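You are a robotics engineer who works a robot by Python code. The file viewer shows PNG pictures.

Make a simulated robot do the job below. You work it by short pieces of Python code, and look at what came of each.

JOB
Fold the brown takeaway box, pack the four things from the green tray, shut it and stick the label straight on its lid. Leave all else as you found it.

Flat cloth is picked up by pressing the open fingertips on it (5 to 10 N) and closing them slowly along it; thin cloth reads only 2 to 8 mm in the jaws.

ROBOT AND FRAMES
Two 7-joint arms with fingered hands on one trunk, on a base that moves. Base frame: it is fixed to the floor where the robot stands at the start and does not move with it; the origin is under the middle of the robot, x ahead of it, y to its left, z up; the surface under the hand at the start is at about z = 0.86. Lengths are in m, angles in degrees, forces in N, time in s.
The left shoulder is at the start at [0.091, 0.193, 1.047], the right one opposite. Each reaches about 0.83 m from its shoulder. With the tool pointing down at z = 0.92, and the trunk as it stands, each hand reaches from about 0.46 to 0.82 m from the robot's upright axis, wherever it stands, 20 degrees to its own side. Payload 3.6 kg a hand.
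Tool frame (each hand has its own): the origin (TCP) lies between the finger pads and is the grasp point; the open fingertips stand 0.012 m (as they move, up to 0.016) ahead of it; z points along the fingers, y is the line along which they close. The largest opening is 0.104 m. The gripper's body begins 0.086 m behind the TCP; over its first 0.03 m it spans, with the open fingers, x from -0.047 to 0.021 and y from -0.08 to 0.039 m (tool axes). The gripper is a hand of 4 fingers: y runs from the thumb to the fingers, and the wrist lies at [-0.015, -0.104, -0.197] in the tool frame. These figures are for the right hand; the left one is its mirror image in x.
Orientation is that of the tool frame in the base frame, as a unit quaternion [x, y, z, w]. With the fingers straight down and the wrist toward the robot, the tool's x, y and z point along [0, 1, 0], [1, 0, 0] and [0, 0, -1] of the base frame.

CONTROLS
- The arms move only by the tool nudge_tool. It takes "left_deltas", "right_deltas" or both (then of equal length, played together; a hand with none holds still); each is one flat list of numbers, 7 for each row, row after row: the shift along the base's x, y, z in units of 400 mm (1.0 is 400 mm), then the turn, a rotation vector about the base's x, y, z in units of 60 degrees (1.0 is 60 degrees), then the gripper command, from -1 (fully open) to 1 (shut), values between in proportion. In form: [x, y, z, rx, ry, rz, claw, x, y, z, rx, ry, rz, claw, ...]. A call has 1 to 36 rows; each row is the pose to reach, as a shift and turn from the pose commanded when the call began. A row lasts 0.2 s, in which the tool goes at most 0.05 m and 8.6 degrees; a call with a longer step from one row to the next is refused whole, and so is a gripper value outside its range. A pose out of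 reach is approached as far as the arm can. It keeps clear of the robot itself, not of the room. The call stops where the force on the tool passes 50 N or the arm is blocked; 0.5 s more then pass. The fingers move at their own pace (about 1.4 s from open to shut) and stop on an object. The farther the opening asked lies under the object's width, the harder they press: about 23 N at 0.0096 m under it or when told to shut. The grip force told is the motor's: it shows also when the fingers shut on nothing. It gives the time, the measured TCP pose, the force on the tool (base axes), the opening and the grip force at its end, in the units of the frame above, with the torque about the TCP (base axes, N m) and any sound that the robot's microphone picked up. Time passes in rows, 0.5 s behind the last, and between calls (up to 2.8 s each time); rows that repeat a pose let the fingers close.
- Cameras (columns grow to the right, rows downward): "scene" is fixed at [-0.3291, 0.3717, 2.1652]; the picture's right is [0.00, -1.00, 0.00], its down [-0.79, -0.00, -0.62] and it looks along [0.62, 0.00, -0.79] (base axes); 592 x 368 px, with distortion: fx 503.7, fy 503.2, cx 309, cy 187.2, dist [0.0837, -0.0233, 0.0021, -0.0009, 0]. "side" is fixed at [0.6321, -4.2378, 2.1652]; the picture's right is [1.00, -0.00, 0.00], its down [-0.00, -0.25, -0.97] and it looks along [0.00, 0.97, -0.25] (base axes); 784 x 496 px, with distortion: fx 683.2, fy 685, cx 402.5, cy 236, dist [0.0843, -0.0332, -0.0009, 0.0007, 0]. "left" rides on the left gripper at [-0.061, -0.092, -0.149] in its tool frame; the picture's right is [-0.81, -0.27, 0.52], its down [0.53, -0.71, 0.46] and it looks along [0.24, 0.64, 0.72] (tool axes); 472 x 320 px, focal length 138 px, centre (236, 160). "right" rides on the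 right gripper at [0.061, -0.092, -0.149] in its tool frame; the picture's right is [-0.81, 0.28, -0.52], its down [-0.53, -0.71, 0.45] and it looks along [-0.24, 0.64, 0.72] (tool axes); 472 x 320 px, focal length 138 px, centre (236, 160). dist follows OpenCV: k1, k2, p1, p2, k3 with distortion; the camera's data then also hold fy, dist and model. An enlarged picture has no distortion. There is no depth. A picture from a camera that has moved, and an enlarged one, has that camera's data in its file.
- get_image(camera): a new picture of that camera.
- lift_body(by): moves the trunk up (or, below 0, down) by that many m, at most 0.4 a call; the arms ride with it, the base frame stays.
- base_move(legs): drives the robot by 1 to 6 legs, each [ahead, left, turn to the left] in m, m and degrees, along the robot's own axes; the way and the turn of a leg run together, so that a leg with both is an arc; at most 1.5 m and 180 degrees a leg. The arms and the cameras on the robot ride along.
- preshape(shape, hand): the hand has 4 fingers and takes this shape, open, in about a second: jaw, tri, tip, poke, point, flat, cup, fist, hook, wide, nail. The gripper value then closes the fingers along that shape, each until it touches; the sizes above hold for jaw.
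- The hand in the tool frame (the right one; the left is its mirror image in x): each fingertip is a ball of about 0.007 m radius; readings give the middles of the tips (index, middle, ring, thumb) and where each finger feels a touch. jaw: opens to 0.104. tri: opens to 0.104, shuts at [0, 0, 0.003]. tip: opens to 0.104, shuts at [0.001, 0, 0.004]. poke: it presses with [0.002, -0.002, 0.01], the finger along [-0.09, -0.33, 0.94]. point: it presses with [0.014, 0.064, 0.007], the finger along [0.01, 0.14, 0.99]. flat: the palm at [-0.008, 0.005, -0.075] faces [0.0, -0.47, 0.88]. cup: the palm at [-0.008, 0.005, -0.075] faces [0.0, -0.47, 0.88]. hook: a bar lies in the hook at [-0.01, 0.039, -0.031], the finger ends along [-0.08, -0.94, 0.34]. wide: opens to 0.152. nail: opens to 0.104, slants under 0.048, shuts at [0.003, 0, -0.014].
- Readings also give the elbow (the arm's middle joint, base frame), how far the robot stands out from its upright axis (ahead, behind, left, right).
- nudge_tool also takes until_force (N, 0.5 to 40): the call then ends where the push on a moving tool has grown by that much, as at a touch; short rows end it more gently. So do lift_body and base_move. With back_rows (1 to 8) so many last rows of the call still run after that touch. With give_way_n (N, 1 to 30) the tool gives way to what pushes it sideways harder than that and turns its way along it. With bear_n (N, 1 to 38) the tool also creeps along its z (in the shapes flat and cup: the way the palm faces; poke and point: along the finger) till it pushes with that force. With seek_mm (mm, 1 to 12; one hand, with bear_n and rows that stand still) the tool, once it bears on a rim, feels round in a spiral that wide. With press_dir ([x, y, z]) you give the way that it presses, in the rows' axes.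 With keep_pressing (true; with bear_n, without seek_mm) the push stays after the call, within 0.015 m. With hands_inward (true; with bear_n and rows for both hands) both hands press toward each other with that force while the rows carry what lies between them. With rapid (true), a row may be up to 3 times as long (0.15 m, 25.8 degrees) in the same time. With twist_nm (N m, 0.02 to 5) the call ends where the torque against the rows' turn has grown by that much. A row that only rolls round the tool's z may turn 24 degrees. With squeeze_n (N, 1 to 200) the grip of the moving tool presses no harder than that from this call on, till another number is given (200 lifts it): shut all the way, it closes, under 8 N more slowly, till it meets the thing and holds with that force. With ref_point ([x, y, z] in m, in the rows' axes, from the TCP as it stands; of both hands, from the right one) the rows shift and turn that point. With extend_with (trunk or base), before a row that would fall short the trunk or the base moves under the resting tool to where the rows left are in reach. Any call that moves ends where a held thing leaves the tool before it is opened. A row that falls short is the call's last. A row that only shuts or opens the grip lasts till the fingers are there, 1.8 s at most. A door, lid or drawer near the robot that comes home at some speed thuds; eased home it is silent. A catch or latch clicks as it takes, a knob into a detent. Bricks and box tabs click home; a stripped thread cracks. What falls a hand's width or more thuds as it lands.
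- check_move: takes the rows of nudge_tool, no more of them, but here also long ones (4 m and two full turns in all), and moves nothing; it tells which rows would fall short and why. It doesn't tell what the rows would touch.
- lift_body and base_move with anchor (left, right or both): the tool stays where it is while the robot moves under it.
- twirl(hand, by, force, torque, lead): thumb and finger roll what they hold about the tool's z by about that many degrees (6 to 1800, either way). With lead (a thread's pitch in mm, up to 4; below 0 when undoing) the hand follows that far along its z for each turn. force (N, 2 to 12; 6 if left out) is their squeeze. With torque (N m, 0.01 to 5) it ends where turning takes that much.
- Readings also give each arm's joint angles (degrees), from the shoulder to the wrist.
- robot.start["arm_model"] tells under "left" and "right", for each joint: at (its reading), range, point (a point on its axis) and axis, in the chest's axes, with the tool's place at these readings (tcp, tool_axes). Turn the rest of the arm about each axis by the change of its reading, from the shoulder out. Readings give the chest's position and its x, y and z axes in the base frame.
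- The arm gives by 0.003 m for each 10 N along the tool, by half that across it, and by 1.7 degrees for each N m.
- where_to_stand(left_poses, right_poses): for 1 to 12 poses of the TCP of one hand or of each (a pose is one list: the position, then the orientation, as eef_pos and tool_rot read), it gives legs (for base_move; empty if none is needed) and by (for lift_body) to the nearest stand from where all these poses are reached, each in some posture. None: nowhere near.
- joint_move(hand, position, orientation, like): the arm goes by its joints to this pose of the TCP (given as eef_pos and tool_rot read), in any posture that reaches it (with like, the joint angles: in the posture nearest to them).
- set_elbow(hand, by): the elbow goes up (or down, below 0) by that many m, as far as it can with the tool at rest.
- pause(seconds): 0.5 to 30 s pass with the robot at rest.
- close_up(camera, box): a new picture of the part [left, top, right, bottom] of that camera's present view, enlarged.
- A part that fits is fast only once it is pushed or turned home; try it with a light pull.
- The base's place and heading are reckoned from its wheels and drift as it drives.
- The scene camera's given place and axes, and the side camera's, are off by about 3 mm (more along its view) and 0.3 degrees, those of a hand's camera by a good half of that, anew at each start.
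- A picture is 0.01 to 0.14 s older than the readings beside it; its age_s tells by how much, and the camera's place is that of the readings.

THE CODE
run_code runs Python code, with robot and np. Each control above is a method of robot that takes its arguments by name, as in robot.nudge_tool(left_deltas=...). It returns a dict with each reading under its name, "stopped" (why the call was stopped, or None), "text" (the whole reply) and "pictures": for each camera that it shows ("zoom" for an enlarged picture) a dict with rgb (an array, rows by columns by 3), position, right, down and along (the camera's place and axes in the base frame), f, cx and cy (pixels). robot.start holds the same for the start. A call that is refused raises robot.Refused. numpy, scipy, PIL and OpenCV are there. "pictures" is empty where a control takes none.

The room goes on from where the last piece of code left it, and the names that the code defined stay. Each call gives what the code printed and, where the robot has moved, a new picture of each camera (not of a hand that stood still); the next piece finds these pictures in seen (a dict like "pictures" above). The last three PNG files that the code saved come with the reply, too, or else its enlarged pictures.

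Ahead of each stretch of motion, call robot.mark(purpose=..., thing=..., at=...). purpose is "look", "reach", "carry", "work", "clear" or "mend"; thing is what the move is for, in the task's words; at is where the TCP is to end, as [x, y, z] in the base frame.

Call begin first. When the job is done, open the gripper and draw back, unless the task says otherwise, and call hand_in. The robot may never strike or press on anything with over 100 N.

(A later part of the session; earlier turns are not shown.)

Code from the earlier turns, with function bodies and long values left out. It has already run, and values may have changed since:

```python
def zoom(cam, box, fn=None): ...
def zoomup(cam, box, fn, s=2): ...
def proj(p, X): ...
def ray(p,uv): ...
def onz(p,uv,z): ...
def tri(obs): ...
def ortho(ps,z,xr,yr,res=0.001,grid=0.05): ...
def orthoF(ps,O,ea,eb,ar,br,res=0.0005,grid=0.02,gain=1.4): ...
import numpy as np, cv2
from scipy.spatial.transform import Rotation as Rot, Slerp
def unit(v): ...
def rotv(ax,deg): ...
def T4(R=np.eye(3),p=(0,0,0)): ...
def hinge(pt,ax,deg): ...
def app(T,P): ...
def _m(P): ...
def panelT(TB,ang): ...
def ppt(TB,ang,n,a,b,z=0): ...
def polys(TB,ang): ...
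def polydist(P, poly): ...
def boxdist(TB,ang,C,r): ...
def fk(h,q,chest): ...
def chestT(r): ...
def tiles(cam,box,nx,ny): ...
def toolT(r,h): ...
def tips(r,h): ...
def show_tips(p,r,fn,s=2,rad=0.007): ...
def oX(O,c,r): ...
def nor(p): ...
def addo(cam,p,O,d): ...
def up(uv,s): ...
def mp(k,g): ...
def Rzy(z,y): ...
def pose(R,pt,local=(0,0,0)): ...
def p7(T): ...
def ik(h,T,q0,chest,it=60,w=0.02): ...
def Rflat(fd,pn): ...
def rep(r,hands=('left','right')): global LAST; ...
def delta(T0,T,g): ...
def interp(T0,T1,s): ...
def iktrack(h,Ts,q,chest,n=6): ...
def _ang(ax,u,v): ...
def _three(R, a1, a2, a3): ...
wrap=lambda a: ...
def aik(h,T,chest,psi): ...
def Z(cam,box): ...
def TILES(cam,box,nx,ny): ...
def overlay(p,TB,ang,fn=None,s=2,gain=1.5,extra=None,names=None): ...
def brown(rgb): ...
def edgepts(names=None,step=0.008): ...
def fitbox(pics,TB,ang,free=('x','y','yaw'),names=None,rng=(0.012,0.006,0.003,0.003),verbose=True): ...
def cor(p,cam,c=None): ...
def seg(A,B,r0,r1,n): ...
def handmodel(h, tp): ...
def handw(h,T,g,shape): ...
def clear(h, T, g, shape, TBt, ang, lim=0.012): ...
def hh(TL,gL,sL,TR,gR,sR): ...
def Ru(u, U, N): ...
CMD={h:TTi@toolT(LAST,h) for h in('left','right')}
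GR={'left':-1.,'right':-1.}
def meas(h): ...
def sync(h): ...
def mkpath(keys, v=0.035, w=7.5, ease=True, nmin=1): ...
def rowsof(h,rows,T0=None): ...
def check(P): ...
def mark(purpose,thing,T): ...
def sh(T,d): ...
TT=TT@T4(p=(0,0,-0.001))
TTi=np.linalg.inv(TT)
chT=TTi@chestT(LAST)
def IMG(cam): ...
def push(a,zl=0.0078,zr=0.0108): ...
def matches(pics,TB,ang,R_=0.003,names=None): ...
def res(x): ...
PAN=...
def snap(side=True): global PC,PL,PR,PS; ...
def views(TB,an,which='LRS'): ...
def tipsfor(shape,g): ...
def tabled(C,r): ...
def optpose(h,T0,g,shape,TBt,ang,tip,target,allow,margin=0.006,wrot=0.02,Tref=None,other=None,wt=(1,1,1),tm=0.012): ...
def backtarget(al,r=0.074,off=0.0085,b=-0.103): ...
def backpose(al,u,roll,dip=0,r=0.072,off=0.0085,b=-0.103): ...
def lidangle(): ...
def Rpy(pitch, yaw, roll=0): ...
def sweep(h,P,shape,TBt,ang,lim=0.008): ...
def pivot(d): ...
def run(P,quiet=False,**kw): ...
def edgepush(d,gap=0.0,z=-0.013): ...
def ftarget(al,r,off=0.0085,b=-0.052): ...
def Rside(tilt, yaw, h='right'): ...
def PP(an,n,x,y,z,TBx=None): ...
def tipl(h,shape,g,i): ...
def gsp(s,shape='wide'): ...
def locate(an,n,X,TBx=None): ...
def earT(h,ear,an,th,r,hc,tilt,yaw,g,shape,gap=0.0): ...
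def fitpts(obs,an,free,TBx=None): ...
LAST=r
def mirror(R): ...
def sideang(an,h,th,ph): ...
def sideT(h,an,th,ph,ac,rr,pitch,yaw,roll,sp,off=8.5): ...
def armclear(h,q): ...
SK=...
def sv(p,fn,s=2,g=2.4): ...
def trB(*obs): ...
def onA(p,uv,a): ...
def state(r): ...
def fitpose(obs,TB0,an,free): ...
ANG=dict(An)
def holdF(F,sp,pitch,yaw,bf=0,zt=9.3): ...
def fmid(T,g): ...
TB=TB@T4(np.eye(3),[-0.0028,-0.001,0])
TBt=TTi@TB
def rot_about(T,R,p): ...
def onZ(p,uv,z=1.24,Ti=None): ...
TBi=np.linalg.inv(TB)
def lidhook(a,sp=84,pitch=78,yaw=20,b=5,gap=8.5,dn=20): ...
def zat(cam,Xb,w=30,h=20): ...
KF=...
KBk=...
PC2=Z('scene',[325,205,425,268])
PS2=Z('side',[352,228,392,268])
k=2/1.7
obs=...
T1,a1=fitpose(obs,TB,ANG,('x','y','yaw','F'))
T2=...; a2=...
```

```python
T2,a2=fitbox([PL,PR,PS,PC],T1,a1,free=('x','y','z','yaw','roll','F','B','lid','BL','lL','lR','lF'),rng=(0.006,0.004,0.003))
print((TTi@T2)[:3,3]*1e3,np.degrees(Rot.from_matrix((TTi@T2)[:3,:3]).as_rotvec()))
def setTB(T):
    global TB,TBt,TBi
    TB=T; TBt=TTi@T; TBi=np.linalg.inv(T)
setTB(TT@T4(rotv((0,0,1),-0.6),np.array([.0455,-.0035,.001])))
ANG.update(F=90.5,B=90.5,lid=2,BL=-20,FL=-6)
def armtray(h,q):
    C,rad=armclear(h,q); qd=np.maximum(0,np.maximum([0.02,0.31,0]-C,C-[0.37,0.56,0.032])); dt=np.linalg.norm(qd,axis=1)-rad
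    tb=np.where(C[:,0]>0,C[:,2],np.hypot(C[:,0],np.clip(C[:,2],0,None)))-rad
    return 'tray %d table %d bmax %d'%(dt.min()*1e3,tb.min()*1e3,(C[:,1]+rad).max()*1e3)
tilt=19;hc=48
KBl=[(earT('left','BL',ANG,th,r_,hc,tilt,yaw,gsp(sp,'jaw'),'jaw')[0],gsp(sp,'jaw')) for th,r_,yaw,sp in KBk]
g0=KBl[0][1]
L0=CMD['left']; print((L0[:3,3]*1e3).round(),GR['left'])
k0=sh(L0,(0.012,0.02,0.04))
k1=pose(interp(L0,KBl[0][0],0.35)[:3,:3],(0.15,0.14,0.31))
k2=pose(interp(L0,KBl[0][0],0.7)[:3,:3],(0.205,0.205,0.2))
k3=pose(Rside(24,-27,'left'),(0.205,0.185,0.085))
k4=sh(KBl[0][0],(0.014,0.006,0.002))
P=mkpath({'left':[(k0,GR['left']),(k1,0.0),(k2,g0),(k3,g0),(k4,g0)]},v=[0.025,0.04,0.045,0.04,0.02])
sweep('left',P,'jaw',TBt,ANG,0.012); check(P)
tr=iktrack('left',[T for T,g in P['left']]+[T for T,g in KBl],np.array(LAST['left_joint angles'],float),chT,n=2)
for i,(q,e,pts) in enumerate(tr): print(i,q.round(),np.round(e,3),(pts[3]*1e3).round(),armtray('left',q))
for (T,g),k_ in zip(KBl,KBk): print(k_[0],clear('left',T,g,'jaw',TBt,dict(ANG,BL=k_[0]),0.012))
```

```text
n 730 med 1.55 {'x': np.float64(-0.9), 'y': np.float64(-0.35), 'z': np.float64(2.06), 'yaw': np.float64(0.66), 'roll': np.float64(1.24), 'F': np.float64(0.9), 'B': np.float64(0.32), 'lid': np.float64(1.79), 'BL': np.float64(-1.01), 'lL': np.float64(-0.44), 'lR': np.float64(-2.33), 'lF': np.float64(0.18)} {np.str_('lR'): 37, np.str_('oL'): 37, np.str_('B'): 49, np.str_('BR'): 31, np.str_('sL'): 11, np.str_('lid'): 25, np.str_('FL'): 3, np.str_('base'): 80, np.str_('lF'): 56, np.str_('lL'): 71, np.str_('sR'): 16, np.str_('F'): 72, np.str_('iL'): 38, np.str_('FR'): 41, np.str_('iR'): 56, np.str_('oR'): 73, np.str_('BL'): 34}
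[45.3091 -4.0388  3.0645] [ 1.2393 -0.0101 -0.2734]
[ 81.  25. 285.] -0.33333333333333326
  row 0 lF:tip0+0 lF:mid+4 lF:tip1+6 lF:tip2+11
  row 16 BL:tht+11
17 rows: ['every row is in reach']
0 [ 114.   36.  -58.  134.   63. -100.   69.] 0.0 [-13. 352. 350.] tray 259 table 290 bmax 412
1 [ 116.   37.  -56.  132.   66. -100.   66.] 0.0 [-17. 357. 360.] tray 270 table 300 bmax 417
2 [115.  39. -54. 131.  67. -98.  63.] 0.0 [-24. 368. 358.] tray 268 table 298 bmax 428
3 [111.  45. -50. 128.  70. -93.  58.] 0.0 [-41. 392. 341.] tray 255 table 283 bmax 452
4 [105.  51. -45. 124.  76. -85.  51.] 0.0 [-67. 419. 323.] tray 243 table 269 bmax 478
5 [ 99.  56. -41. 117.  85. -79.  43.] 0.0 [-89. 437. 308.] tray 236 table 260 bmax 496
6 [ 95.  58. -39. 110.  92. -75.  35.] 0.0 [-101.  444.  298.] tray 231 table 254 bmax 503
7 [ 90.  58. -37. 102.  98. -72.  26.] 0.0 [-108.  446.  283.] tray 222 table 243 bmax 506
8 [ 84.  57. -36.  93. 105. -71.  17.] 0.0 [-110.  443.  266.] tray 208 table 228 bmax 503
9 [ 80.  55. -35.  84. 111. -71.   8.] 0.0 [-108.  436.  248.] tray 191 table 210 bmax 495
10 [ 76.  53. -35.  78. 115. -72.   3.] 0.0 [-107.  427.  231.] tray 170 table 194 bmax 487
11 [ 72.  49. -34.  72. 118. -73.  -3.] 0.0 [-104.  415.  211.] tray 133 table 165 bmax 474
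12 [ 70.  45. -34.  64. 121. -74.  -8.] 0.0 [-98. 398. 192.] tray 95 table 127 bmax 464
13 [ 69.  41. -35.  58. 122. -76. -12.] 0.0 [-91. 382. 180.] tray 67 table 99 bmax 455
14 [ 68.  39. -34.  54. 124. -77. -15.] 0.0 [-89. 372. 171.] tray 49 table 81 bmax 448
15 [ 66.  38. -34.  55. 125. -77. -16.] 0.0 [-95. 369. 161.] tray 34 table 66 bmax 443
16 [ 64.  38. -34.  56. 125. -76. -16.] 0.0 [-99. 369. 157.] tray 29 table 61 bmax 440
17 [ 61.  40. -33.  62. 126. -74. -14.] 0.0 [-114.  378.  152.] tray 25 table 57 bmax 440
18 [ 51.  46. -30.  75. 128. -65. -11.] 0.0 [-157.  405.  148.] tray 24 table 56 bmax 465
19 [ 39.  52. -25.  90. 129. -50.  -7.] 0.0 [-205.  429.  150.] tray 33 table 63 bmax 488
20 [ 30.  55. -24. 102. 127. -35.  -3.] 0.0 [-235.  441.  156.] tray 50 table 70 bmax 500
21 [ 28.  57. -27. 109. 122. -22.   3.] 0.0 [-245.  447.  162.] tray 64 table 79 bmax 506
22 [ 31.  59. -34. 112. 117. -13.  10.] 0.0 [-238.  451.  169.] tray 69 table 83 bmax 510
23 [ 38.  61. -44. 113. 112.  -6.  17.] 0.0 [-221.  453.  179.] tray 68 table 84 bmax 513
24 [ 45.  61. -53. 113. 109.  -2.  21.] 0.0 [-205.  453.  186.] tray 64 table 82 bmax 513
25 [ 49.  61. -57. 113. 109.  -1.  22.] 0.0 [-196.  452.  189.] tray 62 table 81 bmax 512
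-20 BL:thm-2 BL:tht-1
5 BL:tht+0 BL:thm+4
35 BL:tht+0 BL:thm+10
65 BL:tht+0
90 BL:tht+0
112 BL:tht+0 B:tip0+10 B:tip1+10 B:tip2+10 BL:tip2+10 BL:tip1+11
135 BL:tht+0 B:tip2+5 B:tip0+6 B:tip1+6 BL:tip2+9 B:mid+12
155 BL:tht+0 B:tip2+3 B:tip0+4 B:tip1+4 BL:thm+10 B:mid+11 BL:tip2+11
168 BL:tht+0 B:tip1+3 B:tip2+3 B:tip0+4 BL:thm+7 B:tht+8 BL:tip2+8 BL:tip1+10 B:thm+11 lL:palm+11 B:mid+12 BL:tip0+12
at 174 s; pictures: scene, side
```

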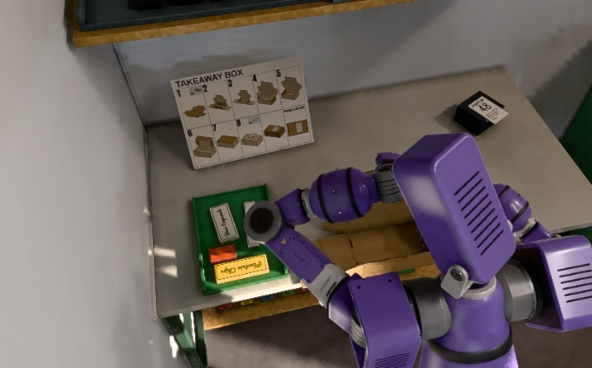

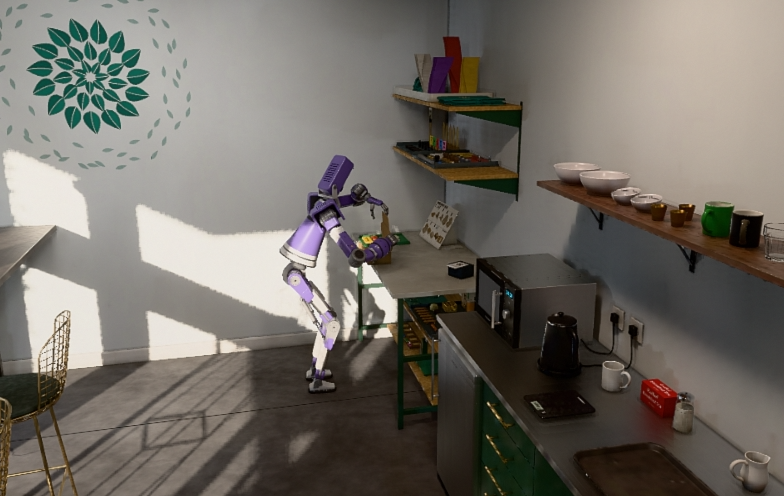

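```python
def holdF2(h,F,sp,pitch,yaw,bf=0,zt=9.3):
    R=Rpy(pitch,yaw,0); R=R if h=='right' else mirror(R); g=gsp(sp,'jaw'); a=dict(ANG); a['F']=F
    T=pose(R,(0.02,bf/1e3,zt/1e3),tipl(h,'jaw',g,1))
    tp=app(T,np.array([tipl(h,'jaw',g,j) for j in range(4)])); T=sh(T,(0,0,zt/1e3-tp[:3,2].min()))
    for k in range(30):
        C,rr,Lb=handw(h,T,g,'jaw'); m=np.array([l in('tht','thm','thb') for l in Lb]); d=boxdist(TBt,a,C[m],rr[m])['F']
        if d.min()<0.0003: break
        T=sh(T,(d.min()*0.9,0,0))
    return T,g,a,Lb[m][d.argmin()]
qR=np.array(LAST['right_joint angles'],float)
for sp,pitch,yaw in [(75,108,34),(80,105,30),(85,104,34),(90,108,34),(90,100,30),(100,104,34)]:
    T,g,a,l=holdF2('right',90,sp,pitch,yaw,-5)
    q,e,pts=iktrack('right',[T],qR,chT,n=10)[0]
    tp=app(T,np.array([tipl('right','jaw',g,j) for j in range(4)]))*1e3
    print(sp,pitch,yaw,l,(T[:3,3]*1e3).round(),tp.round().tolist(),clear('right',T,g,'jaw',TBt,a,0.01),q.round(),round(e,3))
    TL,_=earT('left','FL',ANG,168,43,39,13,2,0.77,'jaw'); print('   hh',hh(TL,0.77,'jaw',T,g,'jaw'),hh(KBl[-1][0],0.77,'jaw',T,g,'jaw'),[hh(sideT('left',ANG,*k)[0],sideT('left',ANG,*k)[1],'jaw',T,g,'jaw') for k in SK[-4:]])
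```

```text
75 108 34 thm [-14. -15.  28.] [[11.0, 9.0, 10.0], [20.0, -5.0, 9.0], [31.0, -18.0, 13.0], [-45.0, -35.0, 34.0]] F:thm-9 F:thb-8 base:tip1+0 F:tht+1 base:tip0+1 TABLE:tip1+2 base:tip2+4 [  61.   22.  -56.  131.   37. -109.   40.] 0.0
   hh 44(tip0,prox) 74(tht,prox) ['14(mid,prox)', '11(mid,prox)', '14(prox,prox)', '28(prox,prox)']
80 105 30 thb [-17. -14.  26.] [[12.0, 10.0, 10.0], [20.0, -5.0, 9.0], [29.0, -19.0, 13.0], [-52.0, -34.0, 32.0]] F:thb-6 F:thm-4 base:tip1+0 base:tip0+1 TABLE:tip1+2 base:tip2+4 F:tht+9 [  57.   23.  -56.  134.   31. -109.   42.] 0.0
   hh 45(tip0,prox) 77(tht,prox) ['17(mid,prox)', '14(mid,prox)', '17(prox,prox)', '31(prox,prox)']
85 104 34 thb [-19. -18.  26.] [[11.0, 9.0, 10.0], [20.0, -5.0, 9.0], [30.0, -19.0, 13.0], [-54.0, -42.0, 32.0]] F:thb-4 F:thm-2 base:tip1+0 base:tip0+1 TABLE:tip1+2 base:tip2+4 [  56.   24.  -54.  135.   32. -107.   38.] 0.0
   hh 44(tip0,prox) 78(tht,prox) ['20(mid,prox)', '17(mid,prox)', '20(prox,prox)', '33(prox,prox)']
90 108 34 thb [-20. -19.  29.] [[11.0, 9.0, 10.0], [20.0, -5.0, 9.0], [31.0, -18.0, 13.0], [-57.0, -43.0, 39.0]] F:thb-3 F:thm-1 base:tip1+0 base:tip0+1 TABLE:tip1+2 base:tip2+4 [  60.   23.  -56.  133.   37. -109.   41.] 0.0
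   hh 44(tip0,prox) 77(tht,prox) ['18(mid,prox)', '14(mid,prox)', '18(prox,prox)', '31(prox,prox)']
90 100 30 thb [-22. -17.  23.] [[13.0, 10.0, 10.0], [21.0, -5.0, 9.0], [30.0, -19.0, 13.0], [-61.0, -40.0, 27.0]] F:thb+0 base:tip1+0 base:tip0+1 TABLE:tip1+2 base:tip2+4 F:thm+5 [  51.   24.  -54.  138.   24. -106.   39.] 0.0
   hh 45(tip0,prox) 82(tht,prox) ['24(mid,prox)', '21(mid,prox)', '24(prox,prox)', '36(prox,prox)']
100 104 34 thb [-21. -22.  27.] [[15.0, 9.0, 10.0], [25.0, -5.0, 9.0], [35.0, -19.0, 13.0], [-62.0, -50.0, 35.0]] F:thb+0 base:tip1+0 base:tip0+1 F:thm+2 TABLE:tip1+2 base:tip2+4 [  56.   25.  -54.  136.   32. -107.   38.] 0.0
   hh 46(tip0,prox) 79(tht,prox) ['24(mid,prox)', '21(mid,prox)', '24(prox,prox)', '36(prox,prox)']
at 174 s; pictures: none, as the robot has not moved
```

```python
HT,gH,_,l=holdF2('right',89.5,100,104,34,-20); print(l,(HT[:3,3]*1e3).round(1),gH)
M=meas('right')
Ctrue=sh(rot_about(M,rotv((0,1,0),4.3),M[:3,3]),(0,0,-0.0113))
CMD['right']=Ctrue
r0=sh(M,(0,0,0.002))
r1=pose(rotv((0,1,0),-10)@M[:3,:3],M[:3,3]+(0.005,0.004,0.04))
r2=pose(interp(r1,HT,0.35)[:3,:3],(0.005,-0.108,0.112))
r3=pose(interp(r1,HT,0.8)[:3,:3],(-0.02,-0.065,0.125))
r4=sh(HT,(-0.012,0,0.075))
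L0=CMD['left']
k0=sh(L0,(0.012,0.008,0.03))
P=mkpath({'right':[(r0,0.6),(r1,0.1),(r2,-0.2),(r3,gH),(r4,gH)],'left':[(sh(L0,(0.008,0.0,0.012)),GR['left']),(sh(L0,(0.02,0.03,0.045)),GR['left']),(k1,0.0),(k2,g0),(k3,g0)]},v=[0.015,0.03,0.04,0.045,0.04])
print('R');sweep('right',P,'jaw',TBt,dict(ANG,F=85,B=85),0.006); print('L');sweep('left',P,'jaw',TBt,ANG,0.012); sweep('left',P,'jaw',TBt,dict(ANG,B=85),0.012); check(P)
print([hh(a[0],a[1],'jaw',b[0],b[1],'jaw') for a,b in zip(P['left'],P['right'])])
tr=iktrack('right',[T for T,g in P['right']],qR,chT,n=2)
for i,(q,e,pts) in enumerate(tr): print(i,q.round(),np.round(e,3),(pts[3]*1e3).round())
```

```text
thb [-21.5 -37.4  26.6] -0.642512077294686
R
  row 0 iR:palm-15 oR:palm-13 sR:palm-13 BR:palm-11 TABLE:tip2-9 base:tip1-6 base:tip2-6 base:mid-3 iR:tip0-3 iR:tip1-3 lR:wrist-1 iR:tip2+0 FR:tip0+1 oR:tht+1 FR:tip1+2 base:tip0+3 FR:tht+4 base:tht+4 oR:tip0+4 oR:tip1+4 oR:tip2+4 oR:thm+5 FR:tip2+6 iR:mid+6
  row 1 iR:palm-9 sR:palm-9 oR:palm-6 BR:palm-3 base:tip2-1 TABLE:tip2+1 base:tip1+3 iR:tip0+3 iR:tip1+3 iR:tip2+3 lR:wrist+4
L
  row 0 lF:mid+0 lF:tip0+0 lF:tip1+6 lF:tip2+11
  row 1 lF:tip0+6 lF:mid+7 lF:tip1+11
  row 0 lF:mid-3 lF:tip2-1 lF:tip1+3 lF:tip0+11
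  row 1 lF:tip2-4 lF:tip1-1 lF:mid+0 lF:tip0+6
  row 2 lF:tip1+0 lF:tip2+3 lF:tip0+5
16 rows: ['right hand would fall short: row 14, 15, 16 (row 14: joint 4 at its end (1 is at the shoulder); short by 0.009 m and 3.0 degrees; the last pose is in reach with the trunk moved by 0.05 m; with extend_with the robot looks for a place from which the rows are in reach)']
['206(tip0,wrist)', '204(tip0,wrist)', '210(tip0,wrist)', '220(tht,prox)', '222(tht,prox)', '228(tht,prox)', '236(tht,prox)', '247(tht,prox)', '257(tht,prox)', '267(tht,prox)', '270(tht,prox)', '268(tht,prox)', '260(tht,prox)', '254(tht,prox)', '245(tht,prox)', '240(tht,prox)']
0 [ 54.  37. -33. 100.  94. -98. -36.] 0.0 [-142. -370.  125.]
1 [ 54.  38. -32. 103.  94. -97. -36.] 0.0 [-144. -374.  127.]
2 [ 54.  39. -30. 108.  93. -96. -35.] 0.0 [-147. -381.  131.]
3 [ 54.  40. -29. 114.  92. -95. -33.] 0.0 [-146. -386.  136.]
4 [ 56.  41. -28. 116.  92. -95. -30.] 0.0 [-142. -388.  141.]
5 [ 57.  41. -27. 120.  90. -95. -22.] 0.0 [-139. -391.  146.]
6 [ 58.  42. -27. 124.  88. -95. -14.] 0.0 [-135. -394.  152.]
7 [ 60.  42. -28. 127.  84. -95.  -5.] 0.0 [-131. -394.  156.]
8 [ 61.  42. -29. 131.  80. -96.   4.] 0.0 [-125. -392.  158.]
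9 [ 63.  40. -32. 135.  75. -98.  15.] 0.0 [-115. -385.  160.]
10 [  67.   38.  -37.  139.   69. -102.   26.] 0.0 [-101. -373.  162.]
11 [  70.   35.  -41.  141.   65. -105.   36.] 0.0 [ -86. -360.  166.]
12 [  72.   33.  -46.  143.   62. -108.   43.] 0.0 [ -74. -349.  169.]
13 [  74.   31.  -51.  143.   58. -110.   48.] 0.001 [ -66. -339.  171.]
14 [  75.   30.  -55.  143.   55. -111.   53.] 0.002 [ -62. -331.  170.]
15 [  75.   29.  -57.  143.   53. -111.   54.] 0.001 [ -61. -327.  168.]
at 174 s; pictures: scene, side
```

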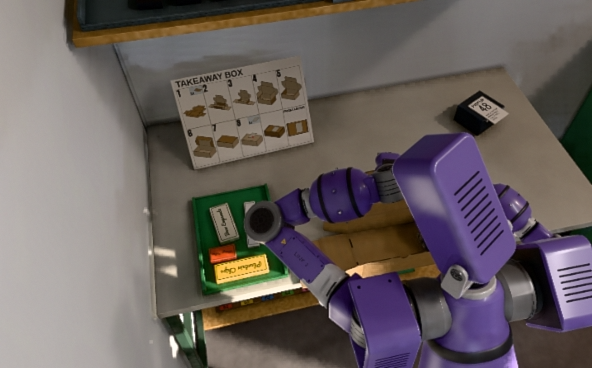

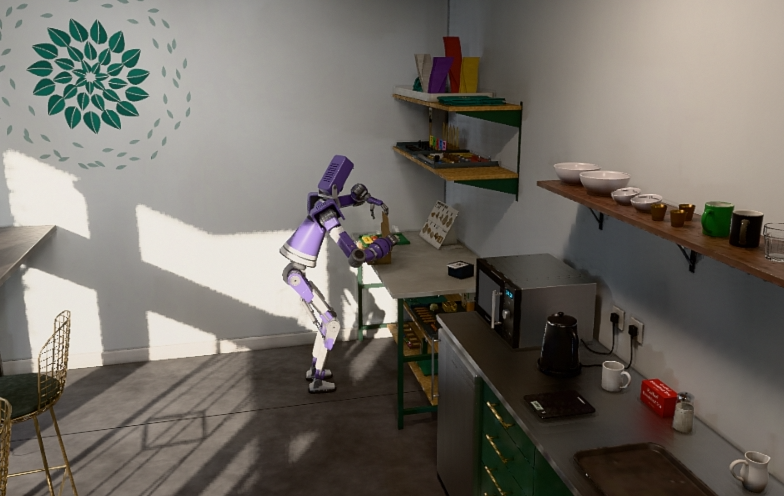

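```python
r4=pose(Rpy(110,42,0),(-0.022,-0.045,0.102)); r3=pose(interp(r1,r4,0.8)[:3,:3],(-0.010,-0.07,0.122)); r2=pose(interp(r1,r4,0.35)[:3,:3],(0.005,-0.108,0.11))
k1=pose(interp(L0,KBl[0][0],0.35)[:3,:3],(0.165,0.14,0.31))
P=mkpath({'right':[(r0,0.6),(r1,0.1),(r2,-0.2),(r3,gH),(r4,gH)],'left':[(sh(L0,(0.014,0.0,0.004)),GR['left']),(sh(L0,(0.038,0.025,0.035)),GR['left']),(k1,0.0),(k2,g0),(k3,g0)]},v=[0.015,0.03,0.04,0.045,0.04])
print('R');sweep('right',P,'jaw',TBt,dict(ANG,F=85,B=85),0.006); print('L'); sweep('left',P,'jaw',TBt,dict(ANG,B=85),0.012)
rr=robot.check_move(**{h+'_deltas':rowsof(h,P[h]) for h in P}); print(rr['text'][:200])
if 'every row' in rr['text']:
    mark('reach','the back-left ear of the box (left hand); its floor (right hand)',k3)
    r=run(P,squeeze_n=200); sync('right')
    snap(); views(TB,ANG,'LRS')
```

```text
R
  row 0 iR:palm-15 oR:palm-13 sR:palm-13 BR:palm-11 TABLE:tip2-9 base:tip1-6 base:tip2-6 base:mid-3 iR:tip0-3 iR:tip1-3 lR:wrist-1 iR:tip2+0 FR:tip0+1 oR:tht+1 FR:tip1+2 base:tip0+3 FR:tht+4 base:tht+4 oR:tip0+4 oR:tip1+4 oR:tip2+4 oR:thm+5 FR:tip2+6 iR:mid+6
  row 1 iR:palm-9 sR:palm-9 oR:palm-6 BR:palm-3 base:tip2-1 TABLE:tip2+1 base:tip1+3 iR:tip0+3 iR:tip1+3 iR:tip2+3 lR:wrist+4
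L
  row 0 lF:mid-5 lF:tip2-2 lF:tip1+2 lF:tip0+9
  row 1 lF:mid-8 lF:tip1-7 lF:tip2-7 lF:tip0+1
  row 2 lF:tip0-7 lF:tip1-1 lF:tip2+3 lF:mid+5
  row 3 lF:tip0+11
every row is in reach
left fingertips at the last pose, as now bent (base frame): [[0.601, 0.344, 0.949], [0.602, 0.351, 0.934], [0.605, 0.361, 0.921], [0.52, 0.367, 0.944]]
right fingertips at the la
t 177.2 stopped: None
right T-pos [-30.3 -48.3  98.4] F [-0.8 -0.7 -0.9] w 0.0849 gf 0.0 q [83.4, 33.4, -63.0, 138.2, 63.5, -103.5, 49.8] elb [ -46. -347.  209.]
left T-pos [204.9 183.1  86.9] F [ 0.5  0.1 -0.3] w 0.0276 gf 0.0 q [69.6, 41.4, -36.1, 57.4, 124.2, -76.0, -12.8] elb [-94. 380. 180.]
  | left joints allow a turn about the tool's z of: [30.0, -120.0]
  | right joints allow a turn about the tool's z of: [150.0, -220.0]
  err right [-8.3 -3.3 -3.6] [ 0.4  0.2 -1.3]
  err left [-0.1 -1.9  1.9] [-0.6  0.3 -0.2]
at 177 s; pictures: scene, right, left, side, a.png, b.png, c.png
```

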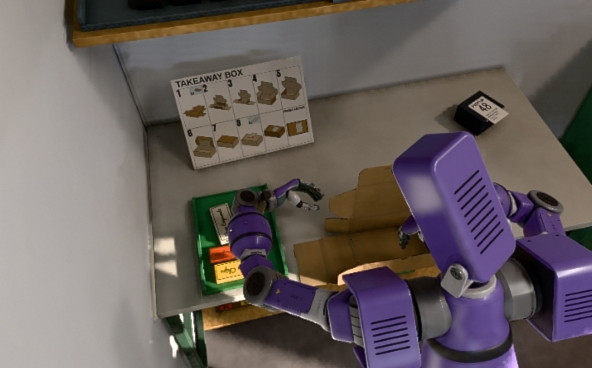

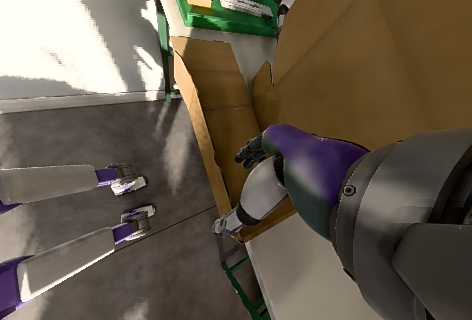

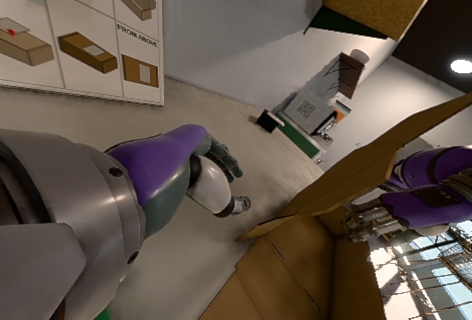

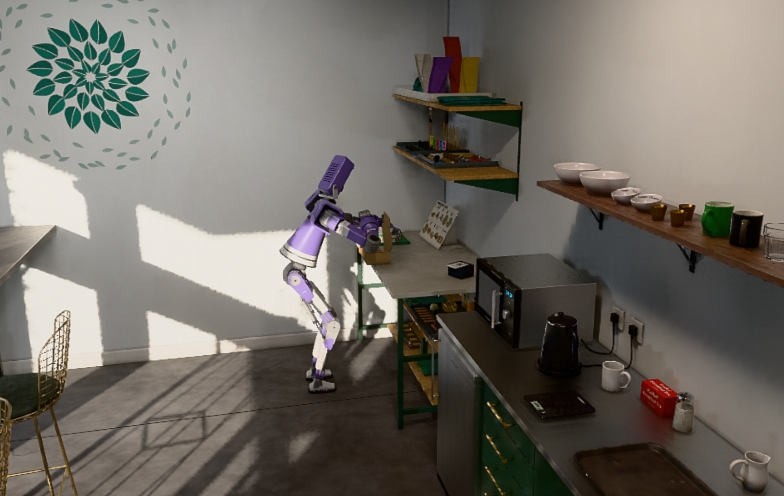

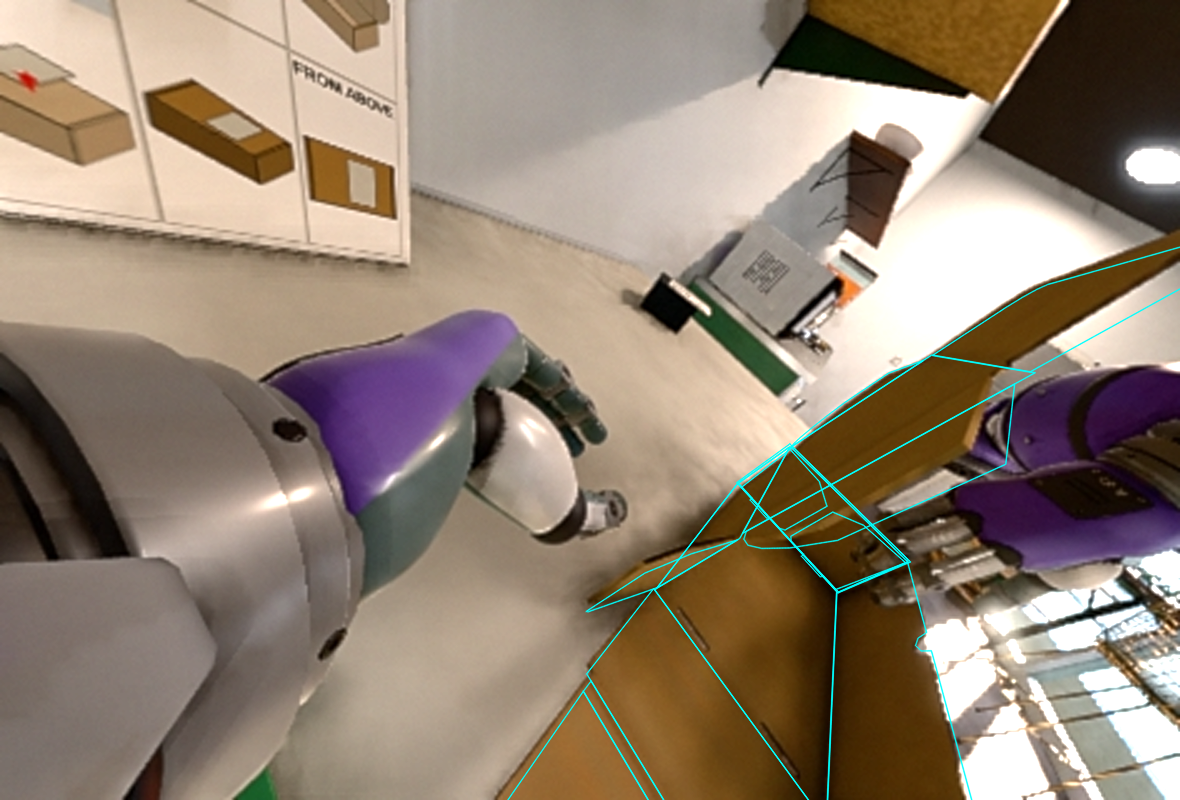

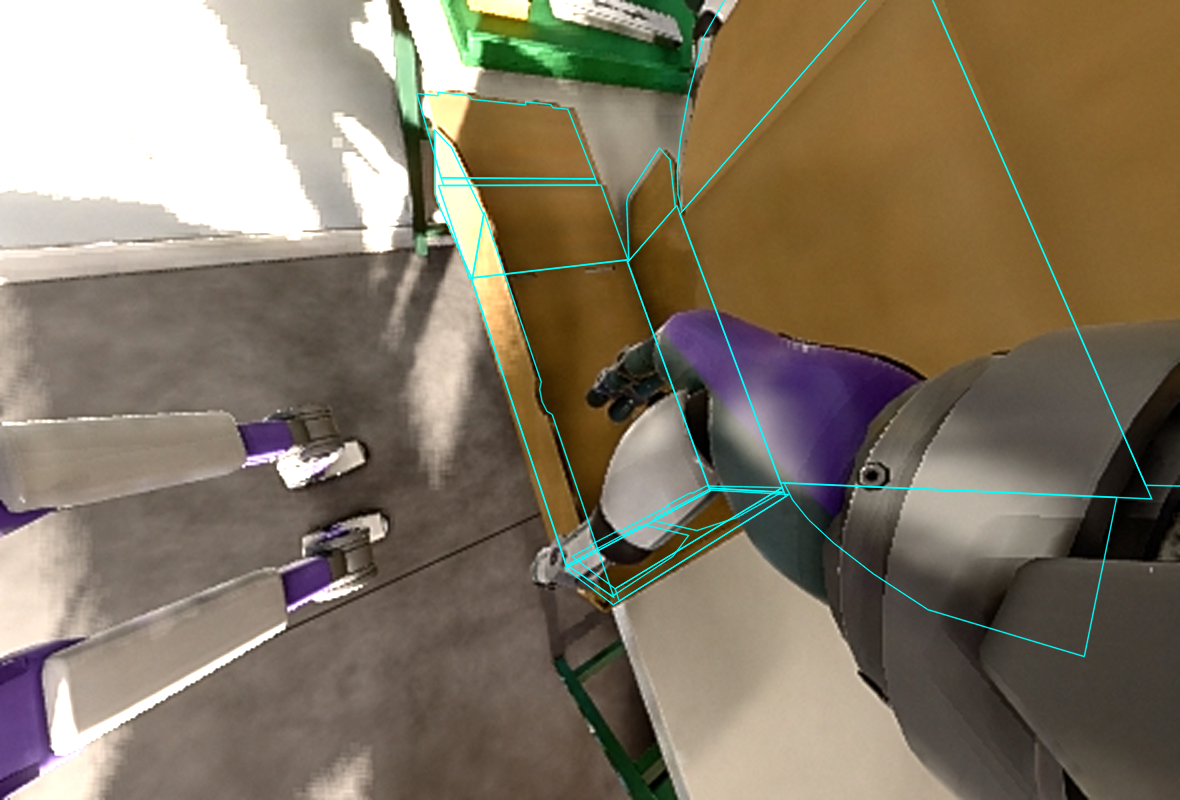

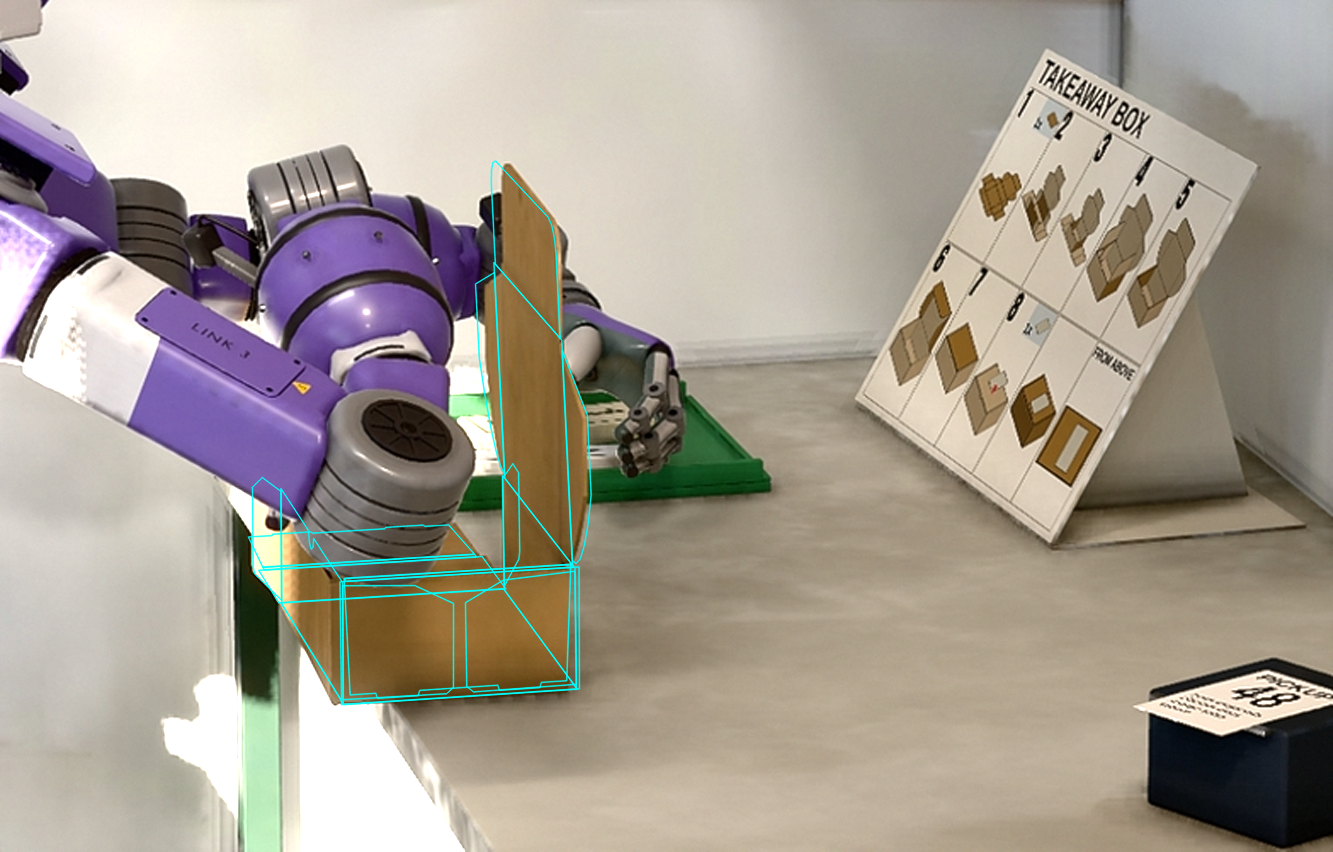

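```python
T2,a2=fitbox([PL,PR,PS,PC],TB,ANG,free=('x','y','yaw','F','B','lid','BL','FL','lL','lR','lF'),rng=(0.008,0.005,0.003))
print((TTi@T2)[:3,3]*1e3,np.degrees(Rot.from_matrix((TTi@T2)[:3,:3]).as_rotvec()),{k:round(float(v),1) for k,v in a2.items()})
LAB2=Z('left',[240,98,300,140]); CARD2=Z('left',[90,30,180,100])
overlay(PL,T2,a2,'a.png',s=2.5); sv(LAB2,'b.png',2,1.2); sv(CARD2,'c.png',2,1.2)
```

```text
n 895 med 1.24 {'x': np.float64(-3.54), 'y': np.float64(-2.02), 'yaw': np.float64(-1.75), 'F': np.float64(5.01), 'B': np.float64(0.04), 'lid': np.float64(-2.88), 'BL': np.float64(-2.64), 'FL': np.float64(-3.57), 'lL': np.float64(0.74), 'lR': np.float64(-0.6), 'lF': np.float64(2.23)} {np.str_('lR'): 51, np.str_('oL'): 32, np.str_('B'): 59, np.str_('BR'): 38, np.str_('sL'): 7, np.str_('lid'): 68, np.str_('FL'): 4, np.str_('base'): 105, np.str_('lF'): 79, np.str_('lL'): 65, np.str_('sR'): 26, np.str_('F'): 89, np.str_('iL'): 61, np.str_('FR'): 24, np.str_('iR'): 64, np.str_('oR'): 83, np.str_('BL'): 40}
[41.943  -5.4834  1.    ] [ 0.      0.     -2.3507] {'B': 90.5, 'BL': -22.6, 'BR': 90.0, 'F': 95.5, 'FL': -9.6, 'FR': 90.0, 'lid': -0.9, 'oR': 90.0, 'sR': 90.0, 'iR': 90.0, 'lL': 0.7, 'lR': -0.6, 'lF': 2.2}
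at 177 s; pictures: a.png, b.png, c.png
```

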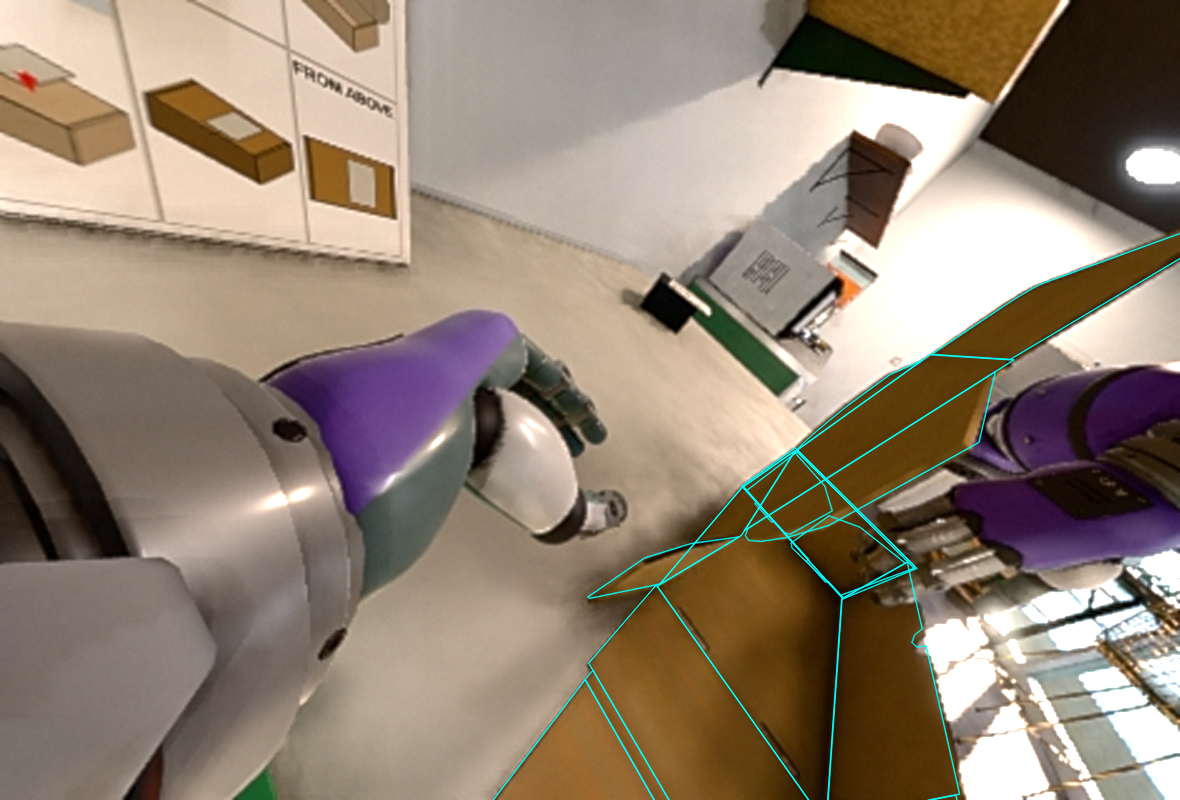

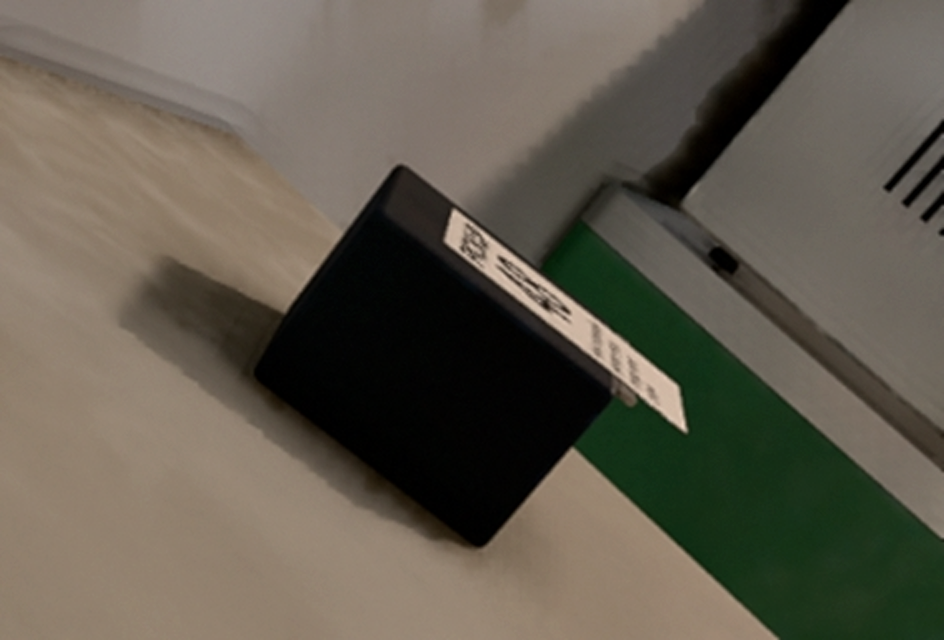

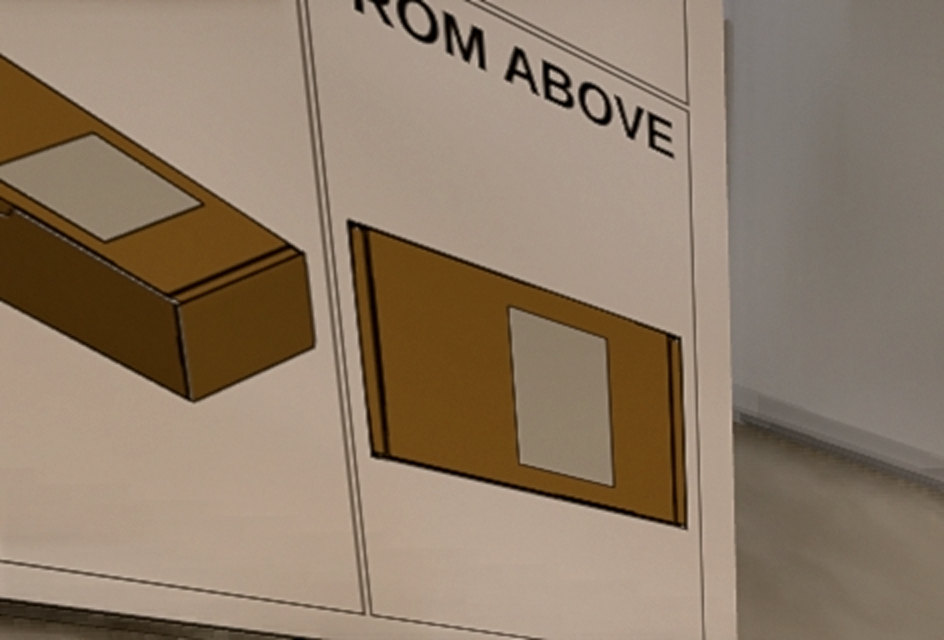

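```python
overlay(PR,T2,a2,'a.png',s=2.5); PC2=Z('scene',[300,200,440,290]); overlay(PC2,T2,a2,'b.png',s=2); PS2=Z('side',[352,236,396,270]); overlay(PS2,T2,a2,'c.png',s=1.7)
Hh=cv2.getPerspectiveTransform(np.float32([[349,222],[681,338],[687,527],[372,456]]),np.float32([[-121.4,79],[121.4,79],[121.4,-79],[-121.4,-79]]))
print(cv2.perspectiveTransform(np.float32([[[509,307],[607,340],[614,488],[519,463]]]),Hh))
```

```text
[[[-17.7642  57.6749]
  [ 57.4045  57.3222]
  [ 57.4263 -60.233 ]
  [-18.1112 -58.4886]]]
at 177 s; pictures: a.png, b.png, c.png
```

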